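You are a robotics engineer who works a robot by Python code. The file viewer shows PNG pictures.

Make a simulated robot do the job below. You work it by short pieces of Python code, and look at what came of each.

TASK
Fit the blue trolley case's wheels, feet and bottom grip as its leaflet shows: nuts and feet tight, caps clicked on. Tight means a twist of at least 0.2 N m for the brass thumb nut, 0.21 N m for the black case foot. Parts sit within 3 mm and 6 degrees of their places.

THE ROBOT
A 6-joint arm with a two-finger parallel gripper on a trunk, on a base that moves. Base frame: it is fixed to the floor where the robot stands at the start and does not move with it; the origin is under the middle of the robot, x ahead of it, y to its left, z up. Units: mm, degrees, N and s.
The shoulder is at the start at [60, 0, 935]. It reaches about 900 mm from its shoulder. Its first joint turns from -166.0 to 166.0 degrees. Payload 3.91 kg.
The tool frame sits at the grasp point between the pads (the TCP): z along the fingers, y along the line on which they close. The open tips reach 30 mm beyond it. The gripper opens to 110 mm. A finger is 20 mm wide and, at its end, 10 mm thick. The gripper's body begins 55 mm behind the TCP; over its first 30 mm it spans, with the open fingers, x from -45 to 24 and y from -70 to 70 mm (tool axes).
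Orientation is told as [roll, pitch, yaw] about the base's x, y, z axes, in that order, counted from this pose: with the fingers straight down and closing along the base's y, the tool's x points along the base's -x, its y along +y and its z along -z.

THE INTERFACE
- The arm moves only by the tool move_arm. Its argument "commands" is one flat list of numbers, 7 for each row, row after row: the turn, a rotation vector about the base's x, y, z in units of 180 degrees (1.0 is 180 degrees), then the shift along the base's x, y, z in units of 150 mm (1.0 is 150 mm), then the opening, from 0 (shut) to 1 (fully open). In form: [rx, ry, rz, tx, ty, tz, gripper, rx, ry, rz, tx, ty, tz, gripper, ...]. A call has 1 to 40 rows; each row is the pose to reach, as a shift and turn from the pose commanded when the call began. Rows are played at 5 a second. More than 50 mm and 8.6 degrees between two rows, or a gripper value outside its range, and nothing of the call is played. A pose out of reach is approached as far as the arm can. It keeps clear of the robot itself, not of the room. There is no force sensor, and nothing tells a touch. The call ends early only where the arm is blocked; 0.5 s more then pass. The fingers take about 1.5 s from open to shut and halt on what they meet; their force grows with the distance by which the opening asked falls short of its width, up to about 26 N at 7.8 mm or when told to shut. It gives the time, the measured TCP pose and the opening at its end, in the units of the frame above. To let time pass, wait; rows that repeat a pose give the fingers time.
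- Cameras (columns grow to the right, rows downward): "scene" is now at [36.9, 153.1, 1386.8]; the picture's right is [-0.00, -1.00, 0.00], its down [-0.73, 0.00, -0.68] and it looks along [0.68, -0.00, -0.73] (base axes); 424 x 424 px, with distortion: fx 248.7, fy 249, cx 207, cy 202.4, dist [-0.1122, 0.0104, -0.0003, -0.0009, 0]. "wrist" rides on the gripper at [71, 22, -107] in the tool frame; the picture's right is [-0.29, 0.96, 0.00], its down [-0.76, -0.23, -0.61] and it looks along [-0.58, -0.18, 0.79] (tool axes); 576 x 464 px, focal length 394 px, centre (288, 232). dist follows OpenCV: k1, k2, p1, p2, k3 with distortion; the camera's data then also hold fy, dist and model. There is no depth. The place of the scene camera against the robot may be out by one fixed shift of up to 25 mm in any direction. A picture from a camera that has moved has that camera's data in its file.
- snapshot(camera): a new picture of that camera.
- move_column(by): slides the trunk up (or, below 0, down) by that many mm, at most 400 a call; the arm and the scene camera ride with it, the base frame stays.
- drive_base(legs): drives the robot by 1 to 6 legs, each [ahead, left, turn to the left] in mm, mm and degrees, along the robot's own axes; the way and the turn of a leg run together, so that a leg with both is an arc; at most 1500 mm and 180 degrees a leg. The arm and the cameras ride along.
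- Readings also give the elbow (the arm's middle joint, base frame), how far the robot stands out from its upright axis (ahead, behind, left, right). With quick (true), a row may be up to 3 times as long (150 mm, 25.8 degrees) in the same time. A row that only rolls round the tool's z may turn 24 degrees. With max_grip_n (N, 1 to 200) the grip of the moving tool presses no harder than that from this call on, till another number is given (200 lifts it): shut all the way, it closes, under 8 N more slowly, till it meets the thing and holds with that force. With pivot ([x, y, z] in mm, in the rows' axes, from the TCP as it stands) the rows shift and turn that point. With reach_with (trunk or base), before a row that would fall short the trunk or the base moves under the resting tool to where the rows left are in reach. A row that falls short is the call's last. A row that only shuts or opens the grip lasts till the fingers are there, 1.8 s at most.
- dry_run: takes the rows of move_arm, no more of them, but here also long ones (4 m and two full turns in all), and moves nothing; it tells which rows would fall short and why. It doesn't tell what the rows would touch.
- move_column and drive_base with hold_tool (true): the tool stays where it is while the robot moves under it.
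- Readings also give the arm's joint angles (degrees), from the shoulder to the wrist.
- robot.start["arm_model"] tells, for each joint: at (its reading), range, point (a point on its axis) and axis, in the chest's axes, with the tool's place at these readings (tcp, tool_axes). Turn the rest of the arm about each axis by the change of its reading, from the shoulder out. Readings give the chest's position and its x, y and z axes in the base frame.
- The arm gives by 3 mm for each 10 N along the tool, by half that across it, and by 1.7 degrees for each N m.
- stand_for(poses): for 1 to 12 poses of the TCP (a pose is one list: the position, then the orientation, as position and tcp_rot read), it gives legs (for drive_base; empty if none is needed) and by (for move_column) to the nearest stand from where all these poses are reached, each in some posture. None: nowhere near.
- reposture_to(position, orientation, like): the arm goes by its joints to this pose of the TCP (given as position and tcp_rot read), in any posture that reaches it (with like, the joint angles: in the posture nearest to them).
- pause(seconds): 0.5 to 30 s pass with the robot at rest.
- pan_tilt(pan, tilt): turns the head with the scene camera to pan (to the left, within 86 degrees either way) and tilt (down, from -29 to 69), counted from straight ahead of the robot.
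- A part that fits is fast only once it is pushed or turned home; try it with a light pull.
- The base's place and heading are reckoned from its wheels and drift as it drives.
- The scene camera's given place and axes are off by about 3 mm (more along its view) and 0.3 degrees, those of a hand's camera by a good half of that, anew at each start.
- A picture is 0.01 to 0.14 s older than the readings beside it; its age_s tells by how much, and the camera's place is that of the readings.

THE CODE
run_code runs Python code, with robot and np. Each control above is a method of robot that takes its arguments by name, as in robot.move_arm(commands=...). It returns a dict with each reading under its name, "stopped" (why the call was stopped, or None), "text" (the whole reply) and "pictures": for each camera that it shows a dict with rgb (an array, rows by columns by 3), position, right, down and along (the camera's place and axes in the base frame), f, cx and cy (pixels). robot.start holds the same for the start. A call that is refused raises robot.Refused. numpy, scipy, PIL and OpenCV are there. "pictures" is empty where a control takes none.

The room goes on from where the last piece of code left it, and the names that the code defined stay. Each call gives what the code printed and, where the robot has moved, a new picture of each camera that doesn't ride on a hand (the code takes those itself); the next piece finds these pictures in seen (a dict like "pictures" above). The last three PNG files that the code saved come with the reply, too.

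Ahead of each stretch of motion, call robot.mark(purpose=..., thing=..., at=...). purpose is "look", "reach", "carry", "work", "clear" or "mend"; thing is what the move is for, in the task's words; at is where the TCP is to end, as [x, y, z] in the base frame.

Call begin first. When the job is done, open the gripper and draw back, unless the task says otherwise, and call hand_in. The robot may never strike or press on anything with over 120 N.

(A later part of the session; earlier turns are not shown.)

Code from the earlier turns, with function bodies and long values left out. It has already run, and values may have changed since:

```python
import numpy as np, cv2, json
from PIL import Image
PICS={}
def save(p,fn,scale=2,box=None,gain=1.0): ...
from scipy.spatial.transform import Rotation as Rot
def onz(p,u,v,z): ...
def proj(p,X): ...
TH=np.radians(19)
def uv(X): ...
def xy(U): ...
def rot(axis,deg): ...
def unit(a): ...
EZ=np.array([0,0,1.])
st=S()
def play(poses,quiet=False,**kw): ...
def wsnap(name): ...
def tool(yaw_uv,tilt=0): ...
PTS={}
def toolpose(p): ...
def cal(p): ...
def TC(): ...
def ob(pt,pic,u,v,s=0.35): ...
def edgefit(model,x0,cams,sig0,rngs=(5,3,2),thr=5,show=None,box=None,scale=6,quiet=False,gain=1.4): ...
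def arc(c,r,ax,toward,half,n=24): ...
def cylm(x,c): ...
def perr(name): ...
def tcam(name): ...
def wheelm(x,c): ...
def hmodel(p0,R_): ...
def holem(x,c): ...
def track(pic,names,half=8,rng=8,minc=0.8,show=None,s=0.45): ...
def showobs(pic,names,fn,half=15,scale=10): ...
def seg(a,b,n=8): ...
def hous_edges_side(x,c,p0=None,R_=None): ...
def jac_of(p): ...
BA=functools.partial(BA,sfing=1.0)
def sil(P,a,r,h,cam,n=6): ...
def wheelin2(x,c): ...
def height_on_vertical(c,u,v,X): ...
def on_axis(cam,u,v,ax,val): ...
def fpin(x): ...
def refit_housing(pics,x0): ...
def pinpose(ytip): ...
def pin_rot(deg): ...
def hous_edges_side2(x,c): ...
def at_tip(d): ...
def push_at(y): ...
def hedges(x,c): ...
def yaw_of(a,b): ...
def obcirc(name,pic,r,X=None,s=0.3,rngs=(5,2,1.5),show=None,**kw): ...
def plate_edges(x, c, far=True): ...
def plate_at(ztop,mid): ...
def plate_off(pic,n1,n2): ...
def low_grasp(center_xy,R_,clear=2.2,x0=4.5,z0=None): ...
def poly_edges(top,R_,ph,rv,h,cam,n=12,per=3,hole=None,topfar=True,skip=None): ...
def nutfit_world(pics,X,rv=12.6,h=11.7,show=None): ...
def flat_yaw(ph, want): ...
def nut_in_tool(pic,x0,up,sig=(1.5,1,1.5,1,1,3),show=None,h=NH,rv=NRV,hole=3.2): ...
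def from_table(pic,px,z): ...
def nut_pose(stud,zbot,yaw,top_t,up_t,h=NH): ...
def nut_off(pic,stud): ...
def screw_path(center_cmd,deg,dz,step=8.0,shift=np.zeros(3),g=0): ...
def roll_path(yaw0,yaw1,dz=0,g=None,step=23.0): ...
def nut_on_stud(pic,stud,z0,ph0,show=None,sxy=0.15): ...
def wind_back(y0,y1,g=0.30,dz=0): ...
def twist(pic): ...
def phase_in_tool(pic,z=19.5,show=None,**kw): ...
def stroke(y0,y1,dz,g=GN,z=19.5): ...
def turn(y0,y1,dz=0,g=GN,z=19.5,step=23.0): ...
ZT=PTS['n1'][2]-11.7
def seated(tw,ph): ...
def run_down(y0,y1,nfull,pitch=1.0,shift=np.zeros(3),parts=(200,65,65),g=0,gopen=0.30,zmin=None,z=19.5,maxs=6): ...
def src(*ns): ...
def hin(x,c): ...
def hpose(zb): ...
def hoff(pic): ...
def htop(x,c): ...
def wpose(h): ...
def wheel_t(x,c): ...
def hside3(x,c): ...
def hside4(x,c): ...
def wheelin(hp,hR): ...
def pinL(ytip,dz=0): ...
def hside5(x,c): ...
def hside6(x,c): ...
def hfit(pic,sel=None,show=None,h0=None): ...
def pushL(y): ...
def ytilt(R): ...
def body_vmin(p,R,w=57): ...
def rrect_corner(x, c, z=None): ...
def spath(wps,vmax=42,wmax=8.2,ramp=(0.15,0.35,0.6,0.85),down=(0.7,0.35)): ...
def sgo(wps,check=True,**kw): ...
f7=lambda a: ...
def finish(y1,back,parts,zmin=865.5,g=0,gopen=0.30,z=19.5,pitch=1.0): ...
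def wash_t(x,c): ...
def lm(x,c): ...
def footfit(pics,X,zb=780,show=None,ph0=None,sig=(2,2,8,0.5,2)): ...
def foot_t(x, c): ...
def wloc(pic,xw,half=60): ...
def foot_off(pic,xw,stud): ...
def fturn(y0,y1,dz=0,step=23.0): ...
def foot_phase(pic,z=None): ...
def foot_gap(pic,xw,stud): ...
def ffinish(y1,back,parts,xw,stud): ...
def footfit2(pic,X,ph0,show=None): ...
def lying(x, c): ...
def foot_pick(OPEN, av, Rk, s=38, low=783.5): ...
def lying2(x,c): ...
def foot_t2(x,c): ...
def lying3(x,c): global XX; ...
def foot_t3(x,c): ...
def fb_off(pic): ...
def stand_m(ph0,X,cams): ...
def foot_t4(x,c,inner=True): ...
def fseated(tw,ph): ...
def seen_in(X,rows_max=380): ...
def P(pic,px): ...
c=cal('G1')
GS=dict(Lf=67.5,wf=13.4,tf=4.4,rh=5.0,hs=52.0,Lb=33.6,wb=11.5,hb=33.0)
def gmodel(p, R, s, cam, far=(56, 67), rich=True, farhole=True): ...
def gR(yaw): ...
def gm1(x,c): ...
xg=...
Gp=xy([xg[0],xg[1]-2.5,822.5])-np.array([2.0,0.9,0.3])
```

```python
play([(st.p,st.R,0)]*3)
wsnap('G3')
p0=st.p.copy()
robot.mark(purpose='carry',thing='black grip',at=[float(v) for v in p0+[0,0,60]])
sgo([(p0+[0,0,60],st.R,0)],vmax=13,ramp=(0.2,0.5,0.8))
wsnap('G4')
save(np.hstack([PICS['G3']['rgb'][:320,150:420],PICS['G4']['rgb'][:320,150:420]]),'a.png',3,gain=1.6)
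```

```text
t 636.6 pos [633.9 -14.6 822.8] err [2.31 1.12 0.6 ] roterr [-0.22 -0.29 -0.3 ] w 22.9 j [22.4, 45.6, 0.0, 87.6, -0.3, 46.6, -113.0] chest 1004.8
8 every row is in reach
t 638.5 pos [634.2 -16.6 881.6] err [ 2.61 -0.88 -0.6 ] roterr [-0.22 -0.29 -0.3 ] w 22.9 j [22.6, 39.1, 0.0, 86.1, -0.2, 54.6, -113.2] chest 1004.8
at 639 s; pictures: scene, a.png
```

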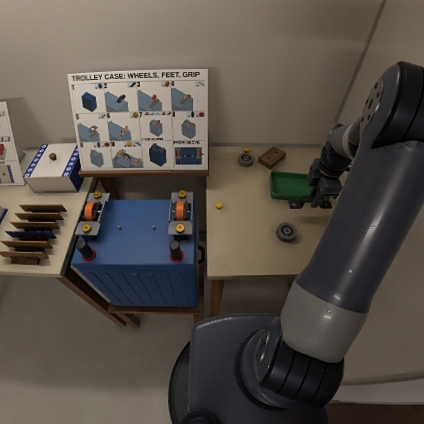

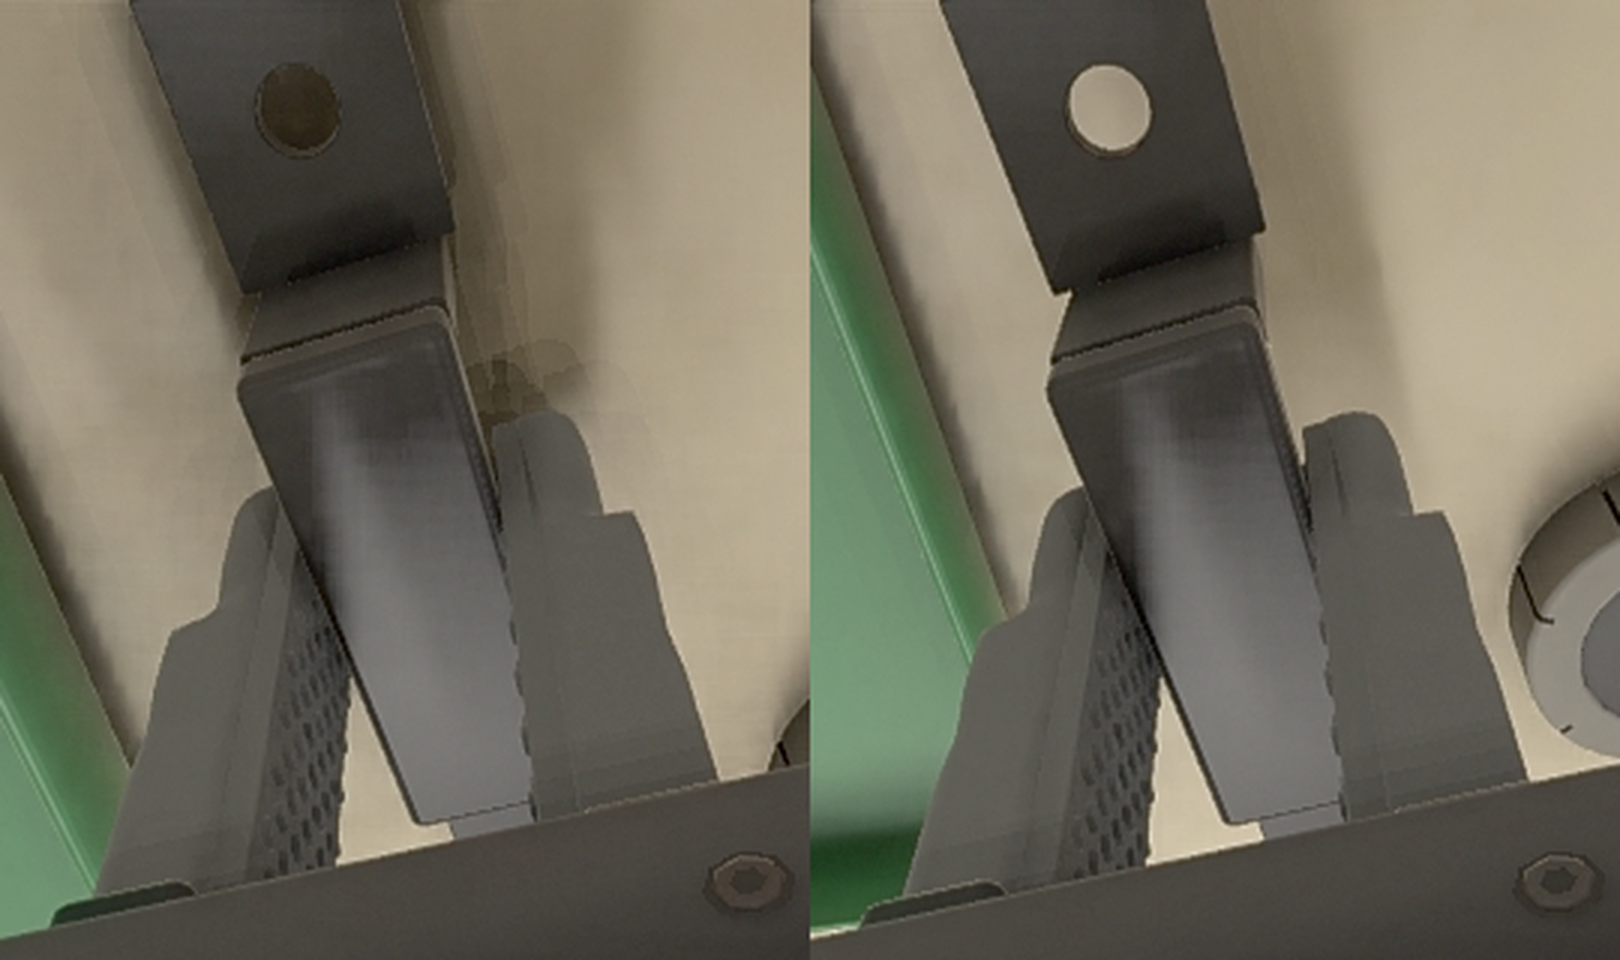

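```python
GS.update(Lf=67.7,wf=13.85,rh=4.9,hs=52.0,wb=11.7,Lb=32.8)
RG0=np.diag([-1.,1,-1])
def ghand(x,c,shape=None):
    s=GS if shape is None else shape
    p=x[:3]; R=Rot.from_rotvec(np.radians(x[3:6])).as_matrix()@RG0; T=lambda L:p+np.asarray(L)@R.T
    t=np.radians(np.linspace(-50,50,12)); t2=np.radians(np.linspace(110,250,16))
    L=[T(np.c_[-s['hs']+s['rh']*np.cos(t),s['rh']*np.sin(t),0*t]),T(np.c_[-s['hs']+s['rh']*np.cos(t2),s['rh']*np.sin(t2),0*t2+s['tf']])]
    L+=[T(seg([-62,-s['wf'],s['tf']],[-35,-s['wf'],s['tf']],14)),T(seg([-60,s['wf'],0],[-35,s['wf'],0],12))]
    L+=[T(seg([-31,-s['wb'],s['hb']],[31,-s['wb'],s['hb']],28)),T(seg([s['Lb'],-10,s['hb']],[s['Lb'],-4,s['hb']],4))]
    return L
tp,tR=toolpose(PICS['G3']); 
p_t=tR.T@(xy([xg[0],xg[1],780.2])-tp); r_t=np.degrees(Rot.from_matrix(tR.T@gR(xg[2])@RG0.T).as_rotvec()); print(p_t,r_t)
XG=edgefit(ghand,np.r_[p_t,r_t],[tcam('G4')],[1.5,1.5,0.7,0.3,0.3,0.7],rngs=(4,2,1.5),thr=4,show='a.png')
def gholes(x):
    R=Rot.from_rotvec(np.radians(x[3:6])).as_matrix()@RG0
    return x[:3]+R@[-52,0,0],x[:3]+R@[52,0,0]
print(gholes(XG))
x2=edgefit(lambda x,c:gmodel(xy([x[0],x[1],x[3]]),gR(x[2]),GS,c,far=(36,42),farhole=False),np.r_[xg[:3],780.2],[cal('G2')],[1,1,1,1.5],rngs=(3,2,1.5),thr=3)
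x1=edgefit(lambda x,c:gmodel(xy([x[0],x[1],x[3]]),gR(x[2]),GS,c),np.r_[xg[:3],780.2],[cal('G1')],[1,1,1,1.5],rngs=(3,2,1.5),thr=3)
```

```text
[-2.34  0.29 42.45] [-0.07 -0.24 -0.32]
edgefit [-2.9   0.34 42.9   0.23 -0.7  -0.05] n 86 med 0.16 inl 0.91
(array([49.1 ,  0.29, 43.54]), array([-54.89,   0.38,  42.27]))
edgefit [ 594.29 -218.15   90.98  780.62] n 90 med 0.26 inl 0.83
edgefit [ 594.   -218.53   90.83  782.05] n 116 med 0.21 inl 0.89
at 639 s; pictures: a.png
```

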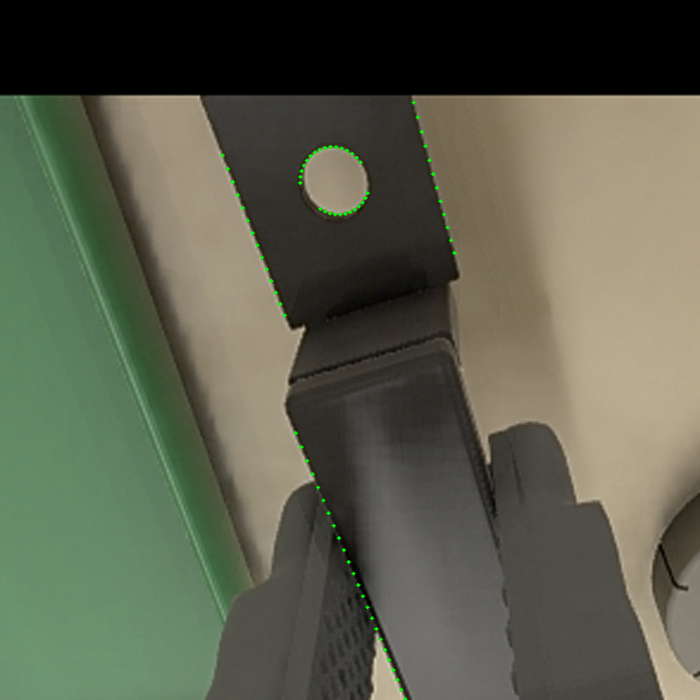

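```python
XG=edgefit(ghand,np.r_[p_t,r_t],[tcam('G4')],[1.5,1.5,0.4,0.2,0.1,0.7],rngs=(4,2,1.5),thr=4); print(gholes(XG))
def gtarget(x,h):
    a,b=gholes(x); A_,B_=PTS['gRt'],PTS['gLt']
    Rg=Rot.from_rotvec(np.radians(x[3:6])).as_matrix()@RG0
    d=B_-A_; yaw=np.degrees(np.arctan2(d[1],d[0])); R=rot(EZ,yaw)@Rg.T
    return (A_+B_)/2+[0,0,h]-R@((a+b)/2),R
Tp,TR=gtarget(XG,10); Tp=Tp-np.array([1.5,0.8,0.5]); print(uv(Tp))
robot.mark(purpose='carry',thing='black grip',at=[float(v) for v in Tp])
sgo([(xy([588,-150,922]),st.R,0),(xy([570,0,932]),TR,0),(xy([532,265,932]),TR,0),(Tp+[0,0,38],TR,0,24),(Tp,TR,0,16)],vmax=32,ramp=(0.1,0.25,0.45,0.65,0.85))
wsnap('G5'); save(PICS['G5'],'a.png',2,gain=1.5); print(perr('G5'))
```

```text
edgefit [-2.85  0.32 43.01  0.21 -0.29  0.02] n 86 med 0.17 inl 0.9
(array([49.15,  0.34, 43.28]), array([-54.84,   0.3 ,  42.75]))
[528.06 308.27 866.89]
24 every row is in reach
t 644.3 pos [401.7 463.2 867.2] err [ 2.77 -0.19  0.31] roterr [ 0.13 -0.38 -0.21] w 22.9 j [-43.8, 45.5, 0.0, 77.7, -0.3, 56.9, -46.7] chest 1004.4
[ 2.43  0.01 -0.33]
at 644 s; pictures: scene, a.png
```

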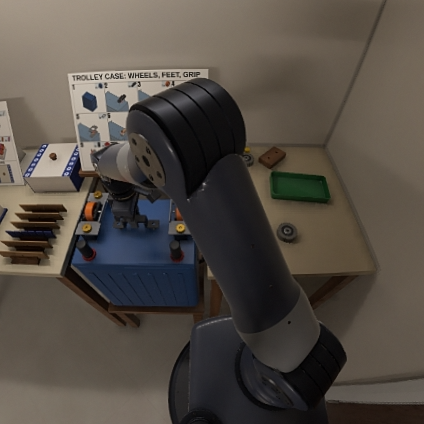

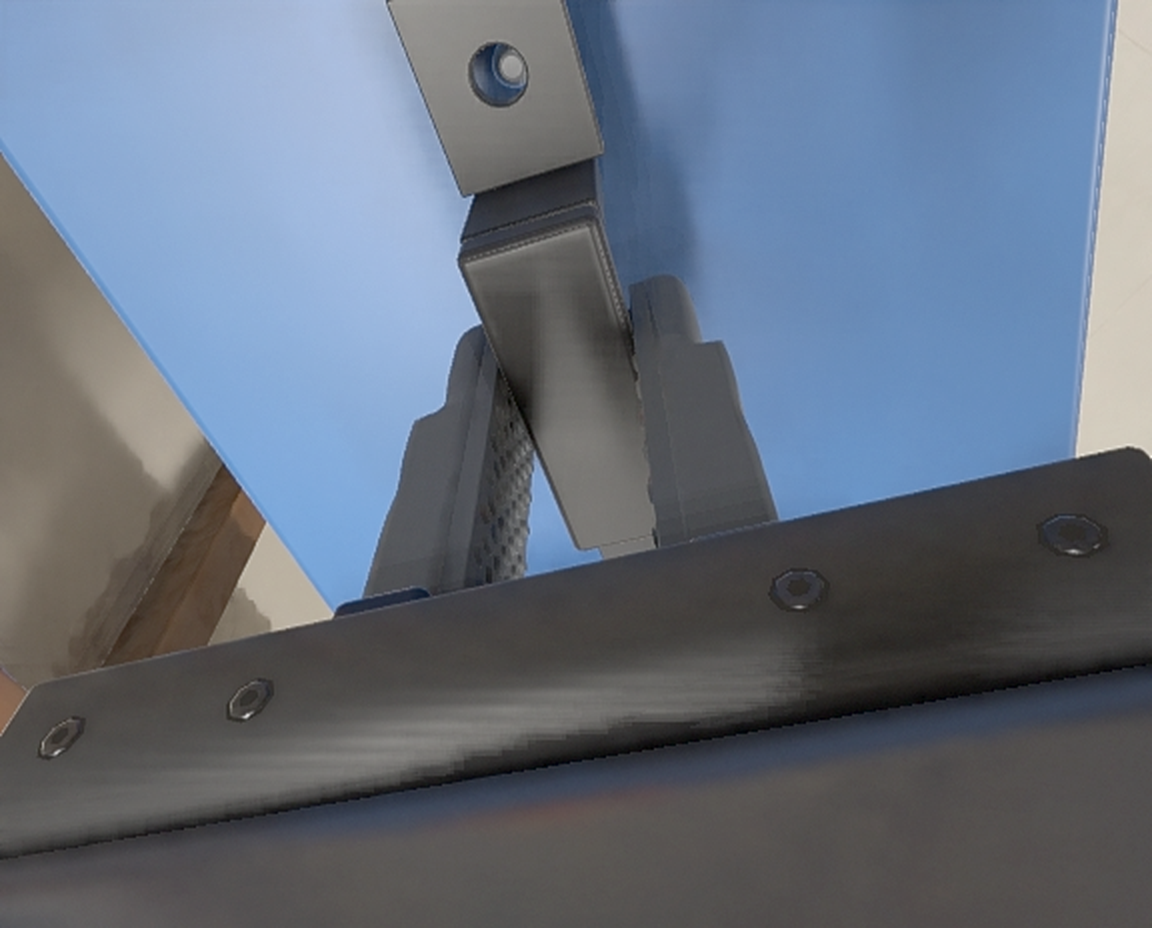

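```python
XG5=edgefit(ghand,XG,[tcam('G5')],[1.0,1.0,0.5,0.3,0.4,0.5],rngs=(3,2,1.5),thr=4); print(gholes(XG5))
print(proj(cal('G5'),PTS['gRt']))
save(PICS['G5'],'a.png',16,box=(228,12,276,60),gain=1.0)
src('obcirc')
def goff(pic,x):
    tp,tR=toolpose(PICS[pic]); a,b=gholes(x)
    oa=tp+tR@a-PTS['gRt']; ob_=tp+tR@b-PTS['gLt']; print('near',uv(oa),'far',uv(ob_),'err',perr(pic)); return oa,ob_
goff('G5',XG5);
```

```text
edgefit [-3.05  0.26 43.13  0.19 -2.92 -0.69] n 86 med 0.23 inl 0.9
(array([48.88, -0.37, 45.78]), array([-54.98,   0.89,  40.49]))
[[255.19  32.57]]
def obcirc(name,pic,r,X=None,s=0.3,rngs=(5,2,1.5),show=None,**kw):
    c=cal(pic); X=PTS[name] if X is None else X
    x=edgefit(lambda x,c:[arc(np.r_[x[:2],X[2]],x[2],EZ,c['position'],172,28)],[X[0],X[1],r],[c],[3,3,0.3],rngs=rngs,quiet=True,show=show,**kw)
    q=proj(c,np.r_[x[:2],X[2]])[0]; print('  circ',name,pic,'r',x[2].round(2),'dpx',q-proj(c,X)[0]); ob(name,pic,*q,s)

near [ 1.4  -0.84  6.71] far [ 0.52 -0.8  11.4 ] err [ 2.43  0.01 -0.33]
at 644 s; pictures: a.png
```

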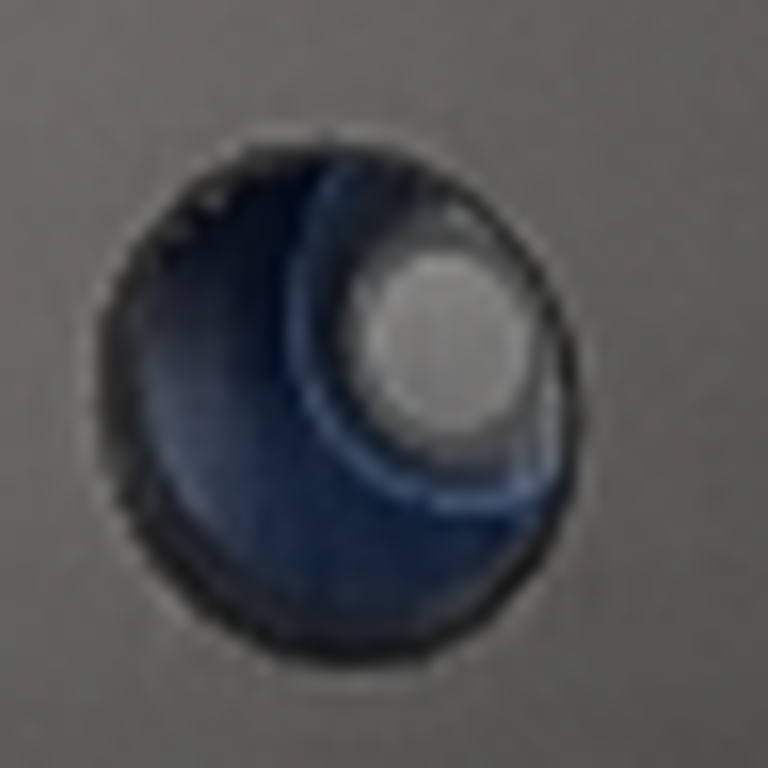

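```python
def crop(n,b,s=7,g=1.5):
    im=PICS[n]['rgb'][b[1]:b[3],b[0]:b[2]]; im=(255*(im/255.)**(1/g)).astype(np.uint8); return cv2.resize(im,None,fx=s,fy=s,interpolation=cv2.INTER_CUBIC)
Image.fromarray(np.vstack([np.hstack([crop(n,(205,10,315,145)) for n in('G4','G5')]),np.hstack([crop(n,(240,235,350,290)) for n in('G4','G5')])])).save('a.png')
```

```text
at 644 s; pictures: a.png
```

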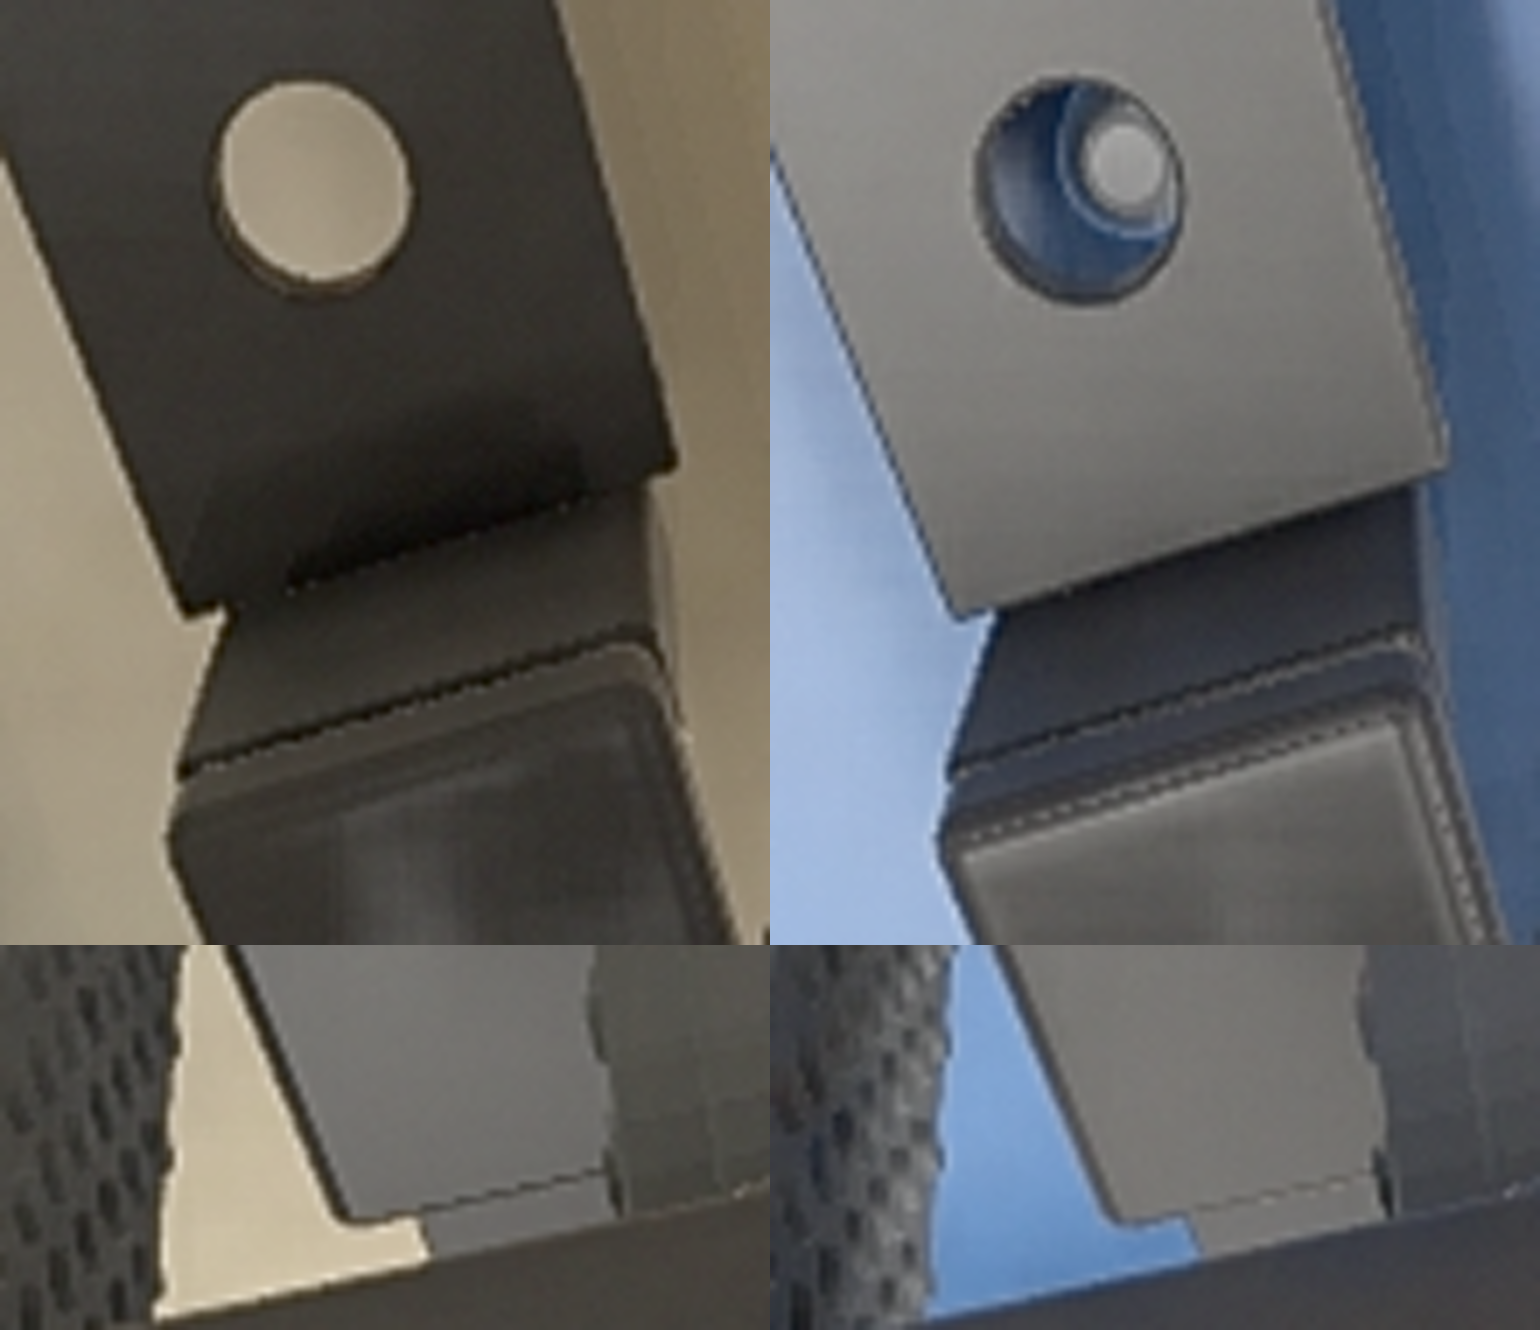

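```python
ob('gRt','G5',255.9,33.4,0.3); BA(only=['gR'])
oa,ob_=goff('G5',XG)
m=(oa+ob_)/2; d=(PTS['gLt']-PTS['gRt']); dy=np.degrees(np.cross(d,ob_-oa)[2]/(d[:2]@d[:2])); print('yaw err',dy)
Tp2=st.p-np.r_[m[:2],m[2]-1.5]; TR2=rot(EZ,-dy)@st.R
robot.mark(purpose='carry',thing='black grip',at=[float(v) for v in Tp2])
p0=st.p.copy()
play([(np.r_[Tp2[:2],p0[2]-2],TR2,0),(np.r_[Tp2[:2],p0[2]-5.5],TR2,0),(Tp2,TR2,0)])
wsnap('G6'); print(proj(cal('G6'),PTS['gRt'])); goff('G6',XG); save(PICS['G6'],'a.png',16,box=(228,12,276,60),gain=1.0)
```

```text
HE [ 2.29 -0.29 -2.04  0.05  0.01  0.02] f -0.0 dq [-0. -0.  0.  0. -0.  0.] fing [-0.22  0.73 -0.68] chi2 284.5 px 0.17 tool px 0.88 pose rms [0.4  0.39 0.34 0.01 0.01 0.01]
  gRt [529.86 259.26 814.31] [0.11 0.12 0.18]
near [ 0.85 -1.43  9.18] far [ 1.27 -1.24  9.12] err [ 2.66 -0.22 -0.35]
yaw err -0.23620349276383729
t 645.3 pos [401.4 463.2 858.7] err [ 3.91 -1.11 -0.54] roterr [-0.06 -0.14 -0.05] w 22.9 j [-44.0, 46.4, 0.0, 77.6, -0.3, 56.2, -47.0] chest 1004.4
[[253.58  33.55]]
near [ 1.07 -0.02  1.29] far [0.65 0.15 1.03] err [ 3.61  0.26 -0.69]
at 645 s; pictures: scene, a.png
```

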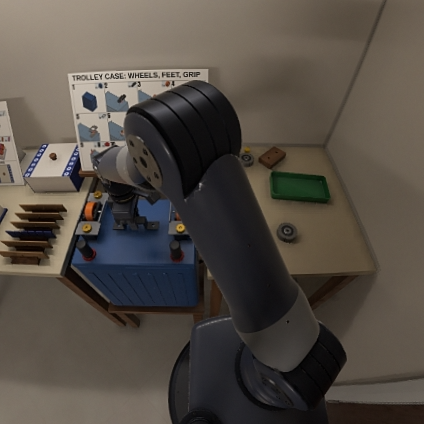

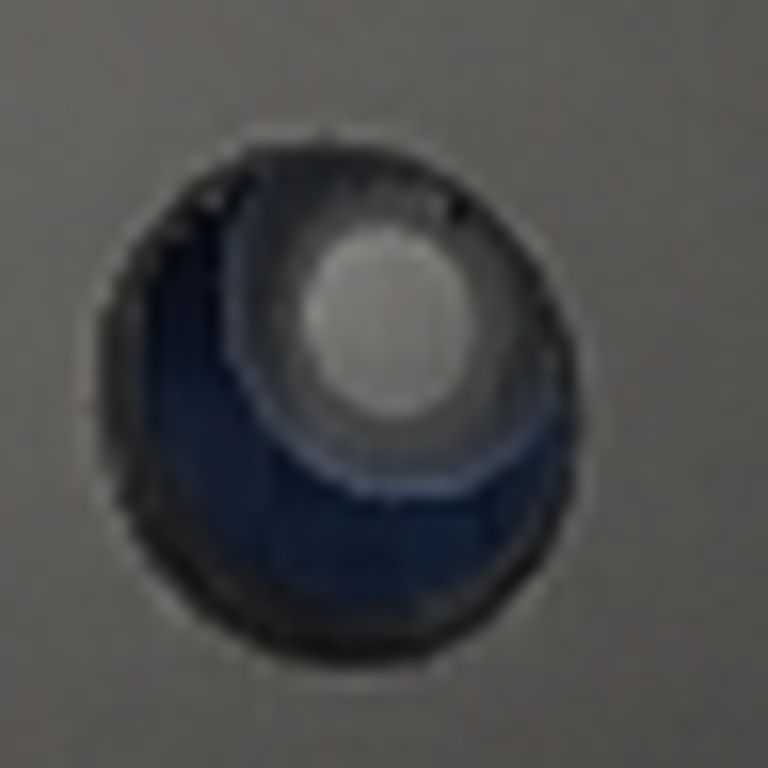

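```python
ob('gRt','G6',252.4,32.1,0.3); BA(only=['gR'])
oa,ob_=goff('G6',XG); m=(oa+ob_)/2
Tp3=st.p-np.r_[m[:2]*0.8,m[2]+14.0+0.3]
robot.mark(purpose='carry',thing='black grip',at=[float(v) for v in Tp3])
p0=st.p.copy()
play([(np.r_[Tp3[:2],p0[2]+(Tp3[2]-p0[2])*t],st.R,0) for t in(0.1,0.3,0.55,0.8,1)])
wsnap('G7'); goff('G7',XG); save(PICS['G7'],'a.png',2,gain=1.3)
```

```text
HE [ 2.28 -0.28 -2.04  0.06  0.01  0.02] f -0.0 dq [-0. -0.  0.  0. -0.  0.] fing [-0.22  0.73 -0.69] chi2 285.7 px 0.17 tool px 0.88 pose rms [0.4  0.39 0.34 0.01 0.01 0.01]
  gRt [529.87 259.23 814.31] [0.1  0.12 0.18]
near [0.83 0.5  1.32] far [0.42 0.65 1.07] err [ 3.23  0.65 -0.65]
t 646.8 pos [399.7 465.1 843.8] err [2.53 1.39 0.06] roterr [ 0.1  -0.29 -0.05] w 22.9 j [-44.1, 47.7, 0.0, 78.4, -0.4, 54.0, -46.7] chest 1004.4
near [ -0.09   0.59 -13.75] far [ -0.35   0.75 -13.85] err [ 2.61  0.95 -0.15]
at 647 s; pictures: scene, a.png
```

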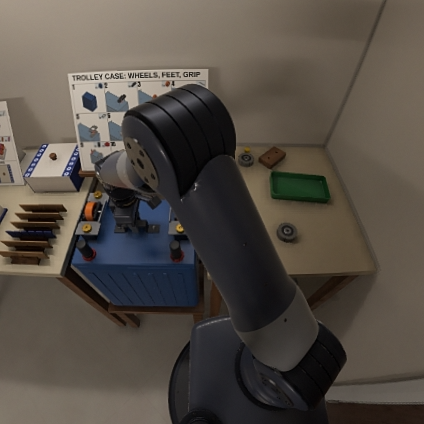

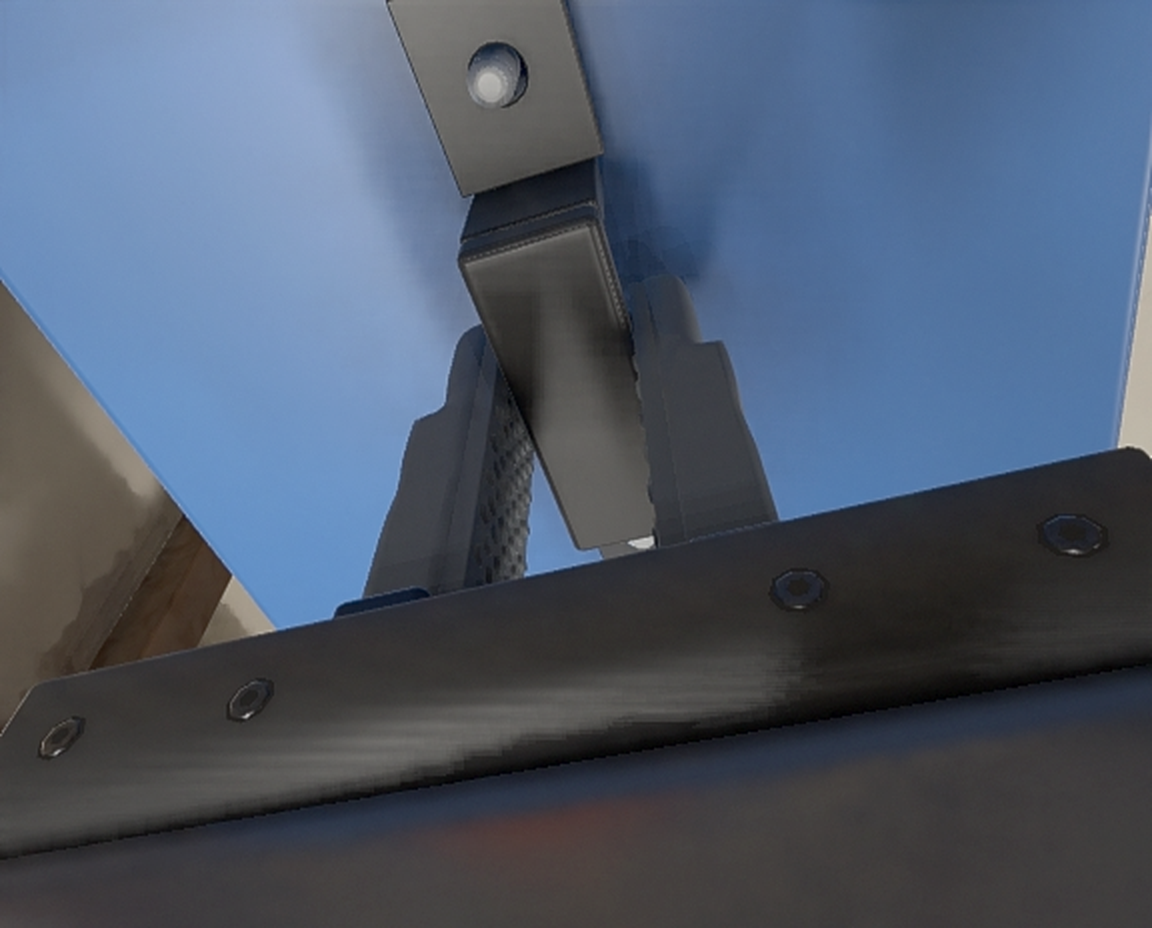

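```python
robot.mark(purpose='clear',thing='black grip',at=[float(v) for v in st.p+[0,0,60]])
play([(st.p,st.R,0.37)],quiet=True); print(st.last['gripper_width'])
wsnap('G8')
p0=st.p.copy()
Y1=PTS['yel1']; print(uv(Y1))
A=np.r_[Y1[:2],845]-np.array([2.2,0.8,0])
robot.mark(purpose='reach',thing='yellow cap',at=[float(v) for v in A])
sgo([(p0+[0,0,35],st.R,0.37,22),(xy([540,275,920]),tool(90),0.37),(xy([610,110,920]),tool(90),0.37),(A+[0,0,35],tool(90),0.37),(A,tool(90),0.37,25)],vmax=42)
wsnap('Y1'); save(PICS['Y1'],'a.png',2,gain=1.3); print(perr('Y1'))
Image.fromarray(np.hstack([crop(n,(190,0,370,300),4) for n in('G7','G8')])).save('b.png')
```

```text
40.9
[629.53  61.07 792.19]
14 every row is in reach
t 650.6 pos [575.6 260.7 845.5] err [ 2.45 -1.2   0.5 ] roterr [-0.57 -0.2  -0.  ] w 40.9 j [-12.4, 44.1, 0.0, 85.1, -0.5, 50.7, -77.5] chest 1004.4
[ 2.01 -1.3  -0.16]
at 651 s; pictures: scene, a.png, b.png
```

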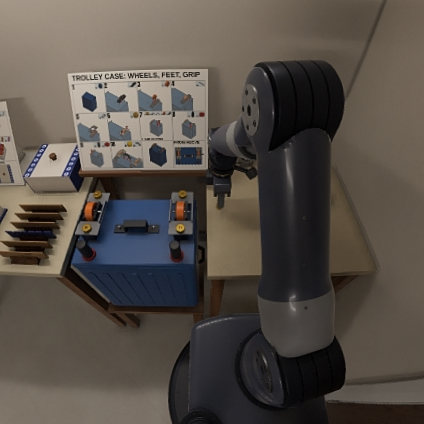

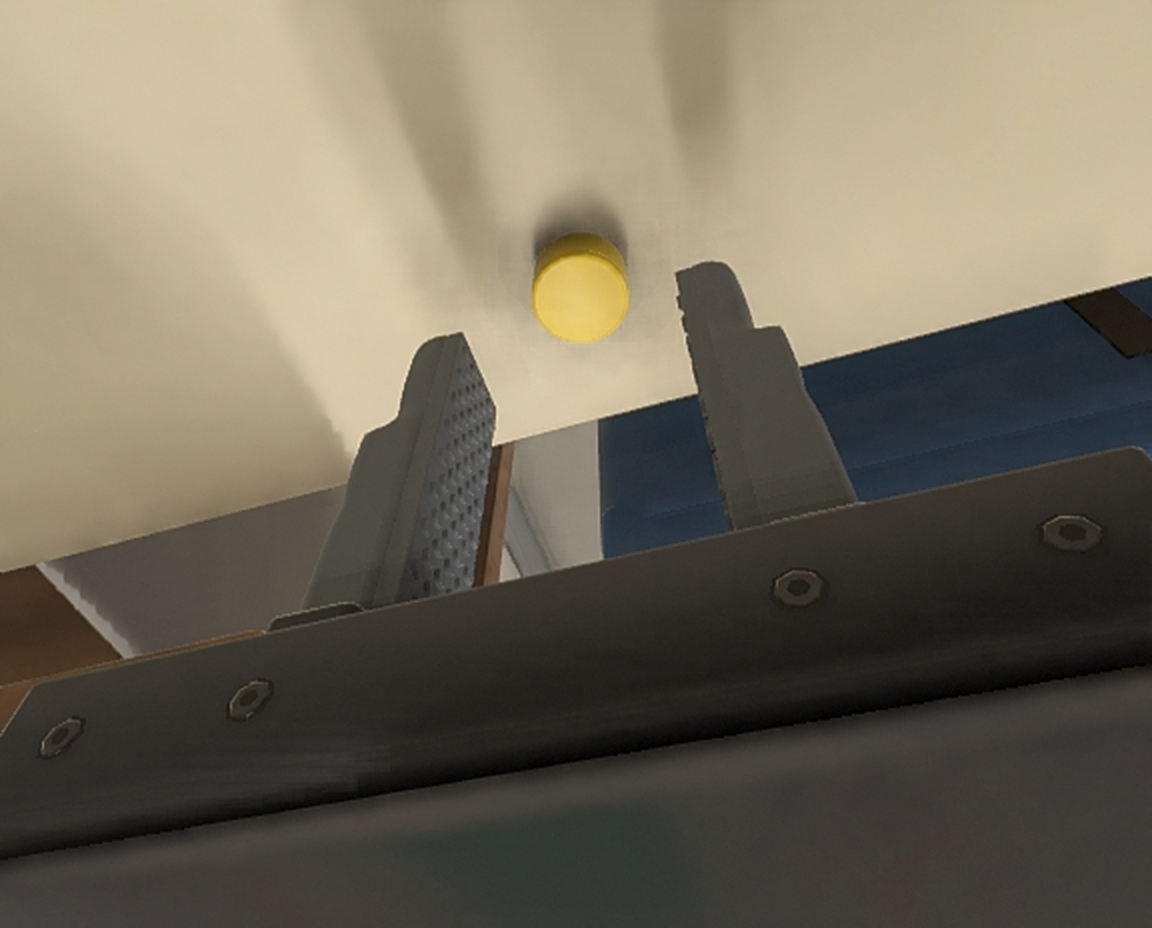

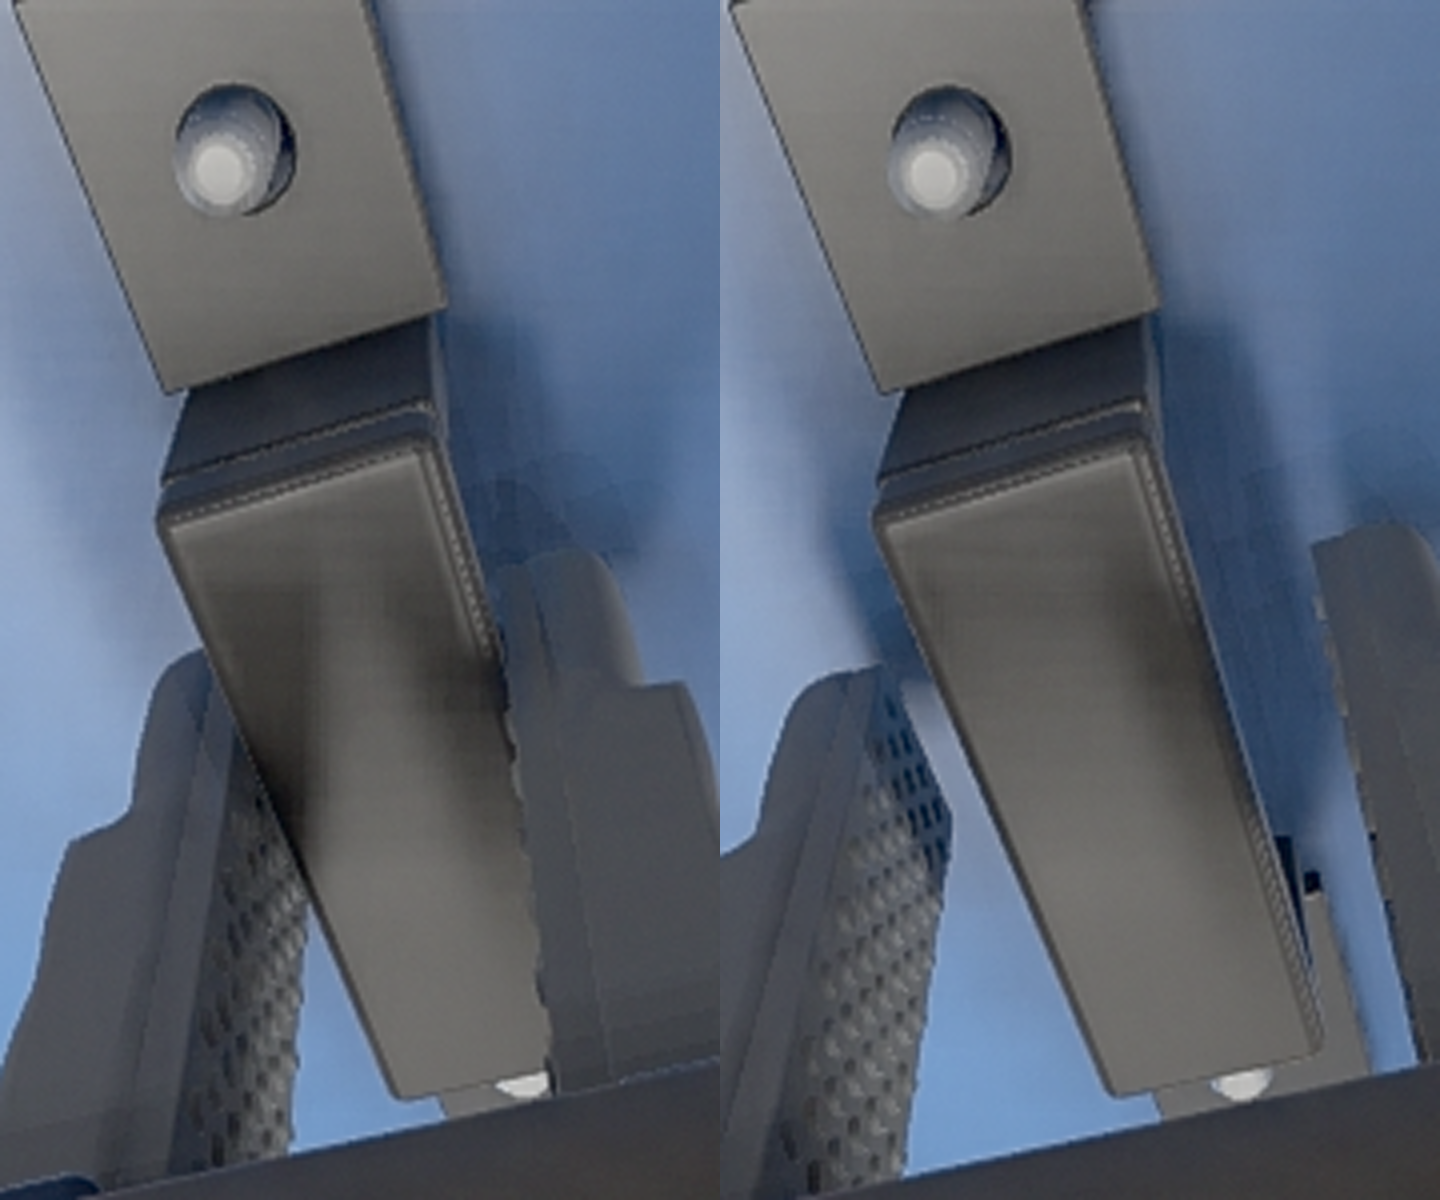

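```python
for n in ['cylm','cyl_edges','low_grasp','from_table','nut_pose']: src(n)
def capm(top,up,r,h,c,half=170):
    up=unit(up); return [arc(top-up*0.4,r,up,2*top-c['position'],75,20),arc(top-up*0.4,r,up,c['position'],60,14),arc(top-up*h,r,up,c['position'],62,20)]
xc=edgefit(lambda x,c:capm(np.r_[x[:2],Y1[2]],EZ,x[2],x[3],c),[Y1[0],Y1[1],10.6,12.3],[cal('Y1')],[2,2,0.5,1],rngs=(5,2,1.5),thr=3,show='a.png')
print(xc[:2]-Y1[:2])
```

```text
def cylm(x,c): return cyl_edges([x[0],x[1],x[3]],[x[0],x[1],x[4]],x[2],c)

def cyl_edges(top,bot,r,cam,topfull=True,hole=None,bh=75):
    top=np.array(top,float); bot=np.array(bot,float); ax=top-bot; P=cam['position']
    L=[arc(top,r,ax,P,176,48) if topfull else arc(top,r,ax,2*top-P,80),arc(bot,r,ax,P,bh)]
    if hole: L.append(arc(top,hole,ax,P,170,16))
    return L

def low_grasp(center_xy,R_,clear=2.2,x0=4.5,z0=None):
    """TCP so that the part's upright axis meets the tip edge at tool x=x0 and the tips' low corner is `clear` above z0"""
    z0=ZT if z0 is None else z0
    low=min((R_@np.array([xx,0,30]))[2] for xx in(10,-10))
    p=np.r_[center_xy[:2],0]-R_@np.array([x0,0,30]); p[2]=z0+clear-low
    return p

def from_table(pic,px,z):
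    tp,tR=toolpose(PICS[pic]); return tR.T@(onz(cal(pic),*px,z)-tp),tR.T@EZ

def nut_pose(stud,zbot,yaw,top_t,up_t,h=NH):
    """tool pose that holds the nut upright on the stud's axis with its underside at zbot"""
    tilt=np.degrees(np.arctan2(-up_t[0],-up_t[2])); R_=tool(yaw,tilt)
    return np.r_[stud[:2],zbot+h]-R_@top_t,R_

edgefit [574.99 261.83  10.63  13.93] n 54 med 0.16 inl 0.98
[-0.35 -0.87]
at 651 s; pictures: a.png
```

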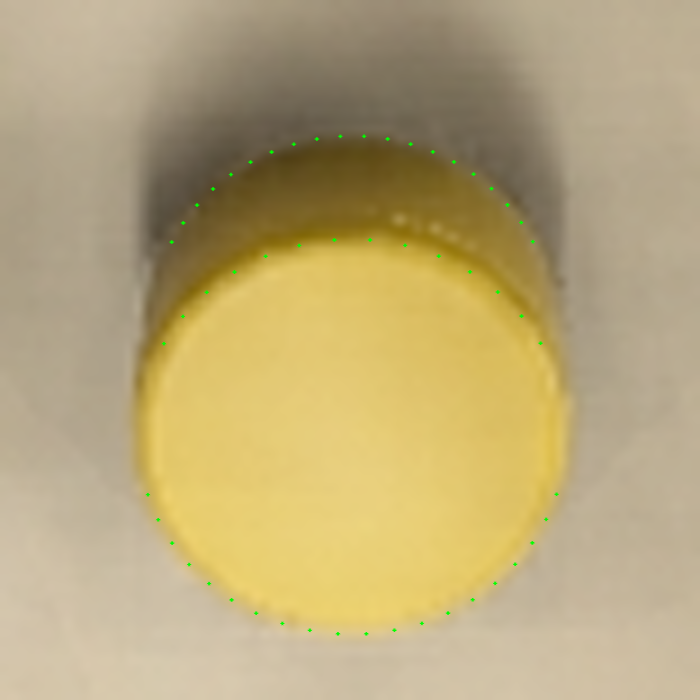

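```python
xc=edgefit(lambda x,c:capm(np.r_[x[:2],ZT+x[3]],EZ,x[2],x[3],c),[xc[0],xc[1],10.6,13.3],[cal('Y1')],[2,2,0.5,1],rngs=(3,2,1.5),thr=3)
print(ZT)
Gp=low_grasp(xc[:2],tool(90),clear=2.3,x0=0.3)-np.array([2.3,-0.4,0.3]); print(Gp)
robot.mark(purpose='reach',thing='yellow cap',at=[float(v) for v in Gp])
sgo([(Gp+[0,0,16],tool(90),0.34),(Gp,tool(90),0.33)],vmax=11,ramp=(0.5,),down=(0.7,0.35))
wsnap('Y2'); print(perr('Y2'),toolpose(PICS['Y2'])[0]-np.r_[xc[:2],ZT]); save(PICS['Y2'],'a.png',4,box=(150,90,430,280),gain=1.3)
xc2=edgefit(lambda x,c:capm(np.r_[x[:2],ZT+x[3]],EZ,x[2],x[3],c),xc,[cal('Y2')],[2,2,0.5,1],rngs=(4,2,1.5),thr=3,show='b.png')
```

```text
edgefit [575.02 261.1   10.52  13.83] n 54 med 0.16 inl 0.98
779.9291022090956
[572.62 261.78 811.93]
5 every row is in reach
t 651.9 pos [576.4 261.8 811.4] err [ 3.78  0.02 -0.53] roterr [-0.09 -0.03  0.1 ] w 36.6 j [-12.4, 48.0, 0.0, 85.5, -0.1, 46.5, -77.8] chest 1004.4
[ 3.16  0.4  -0.41] [ 0.76  1.08 31.59]
edgefit [576.34 262.01  10.47  13.82] n 54 med 0.25 inl 0.93
at 652 s; pictures: scene, a.png, b.png
```

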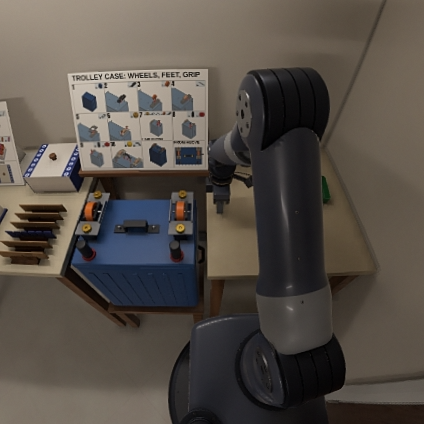

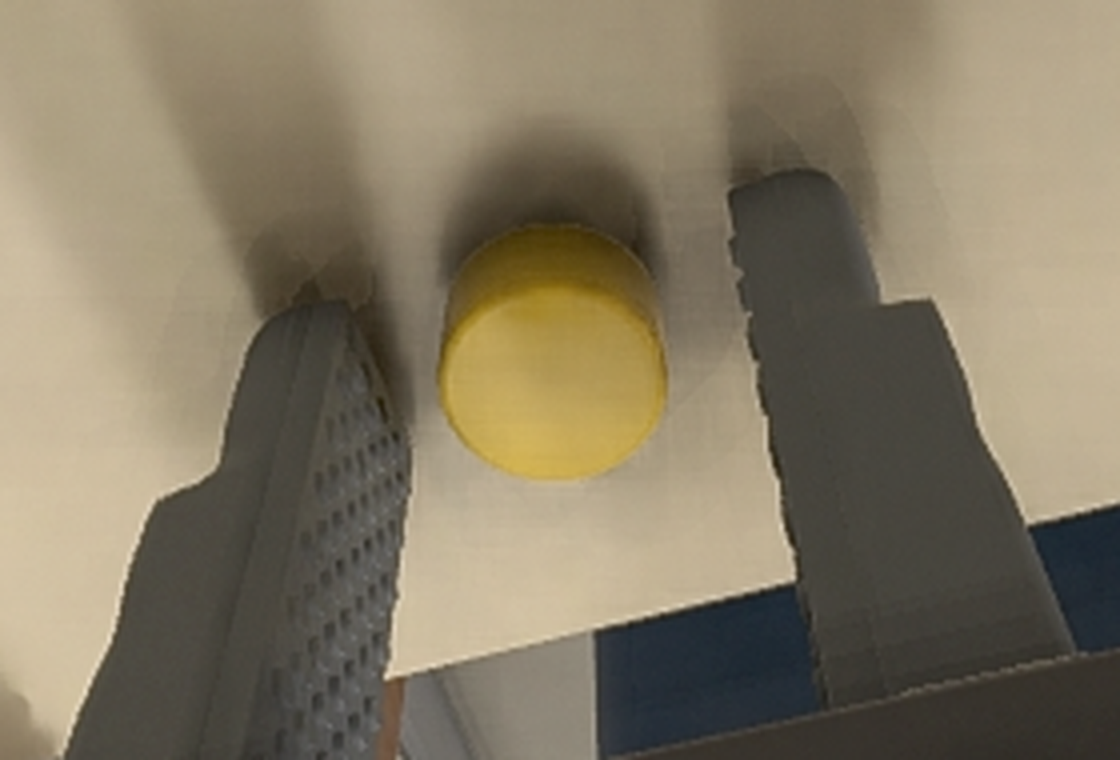

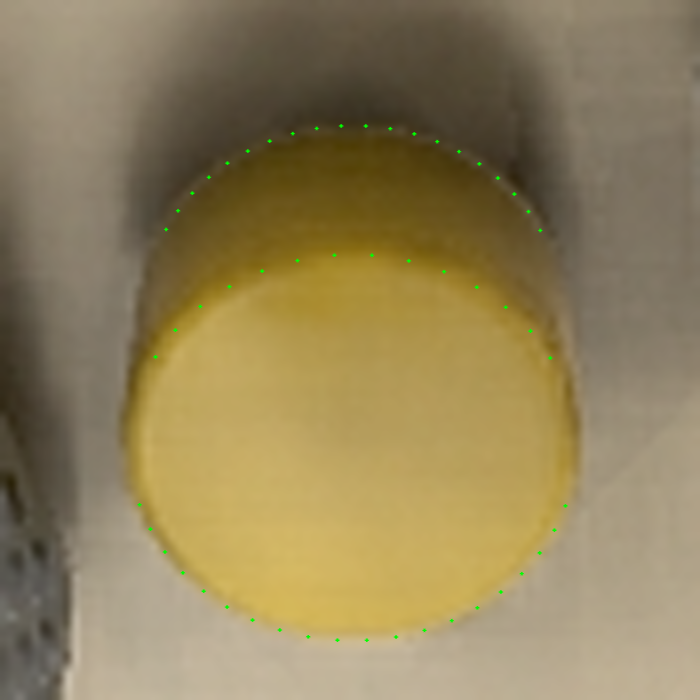

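```python
play([(st.p,st.R,0)]*3)
wsnap('Y3')
p0=st.p.copy()
robot.mark(purpose='carry',thing='yellow cap',at=[float(v) for v in p0+[0,0,70]])
sgo([(p0+[0,0,70],st.R,0)],vmax=14,ramp=(0.2,0.5,0.8))
wsnap('Y4')
Image.fromarray(np.hstack([crop(n,(235,125,345,235),7,1.2) for n in('Y3','Y4')])).save('a.png')
CR,CH=10.5,13.6
def capt(x,c):
    up=rot([0,1,0],x[3])@[0,0,-1]; return capm(x[:3]+up*CH,up,CR,CH,c)
tp,tR=toolpose(PICS['Y3']); b_t=tR.T@(np.r_[xc2[:2],ZT]-tp); print(b_t)
x3=edgefit(capt,np.r_[b_t,0],[tcam('Y3')],[1,1,0.5,0.3],rngs=(4,2,1.5),thr=3)
x4=edgefit(capt,x3,[tcam('Y4')],[1,1,0.5,1.5],rngs=(4,2,1.5),thr=3,show='b.png')
```

```text
t 653.1 pos [577.3 260.3 811.7] err [ 4.68 -1.48 -0.23] roterr [-0.13  0.06  0.1 ] w 20.8 j [-12.4, 48.0, 0.0, 85.3, -0.1, 46.7, -77.8] chest 1004.4
8 every row is in reach
t 655.0 pos [575.  261.7 882.8] err [ 2.38 -0.08  0.87] roterr [-0.09 -0.03  0.1 ] w 20.8 j [-12.5, 40.3, 0.0, 83.8, -0.1, 56.0, -77.7] chest 1004.4
[-0.66  0.01 31.88]
edgefit [ 0.21  0.34 31.73  2.37] n 54 med 0.21 inl 0.85
edgefit [-0.15  0.32 32.06  1.66] n 54 med 0.2 inl 0.87
at 655 s; pictures: scene, a.png, b.png
```

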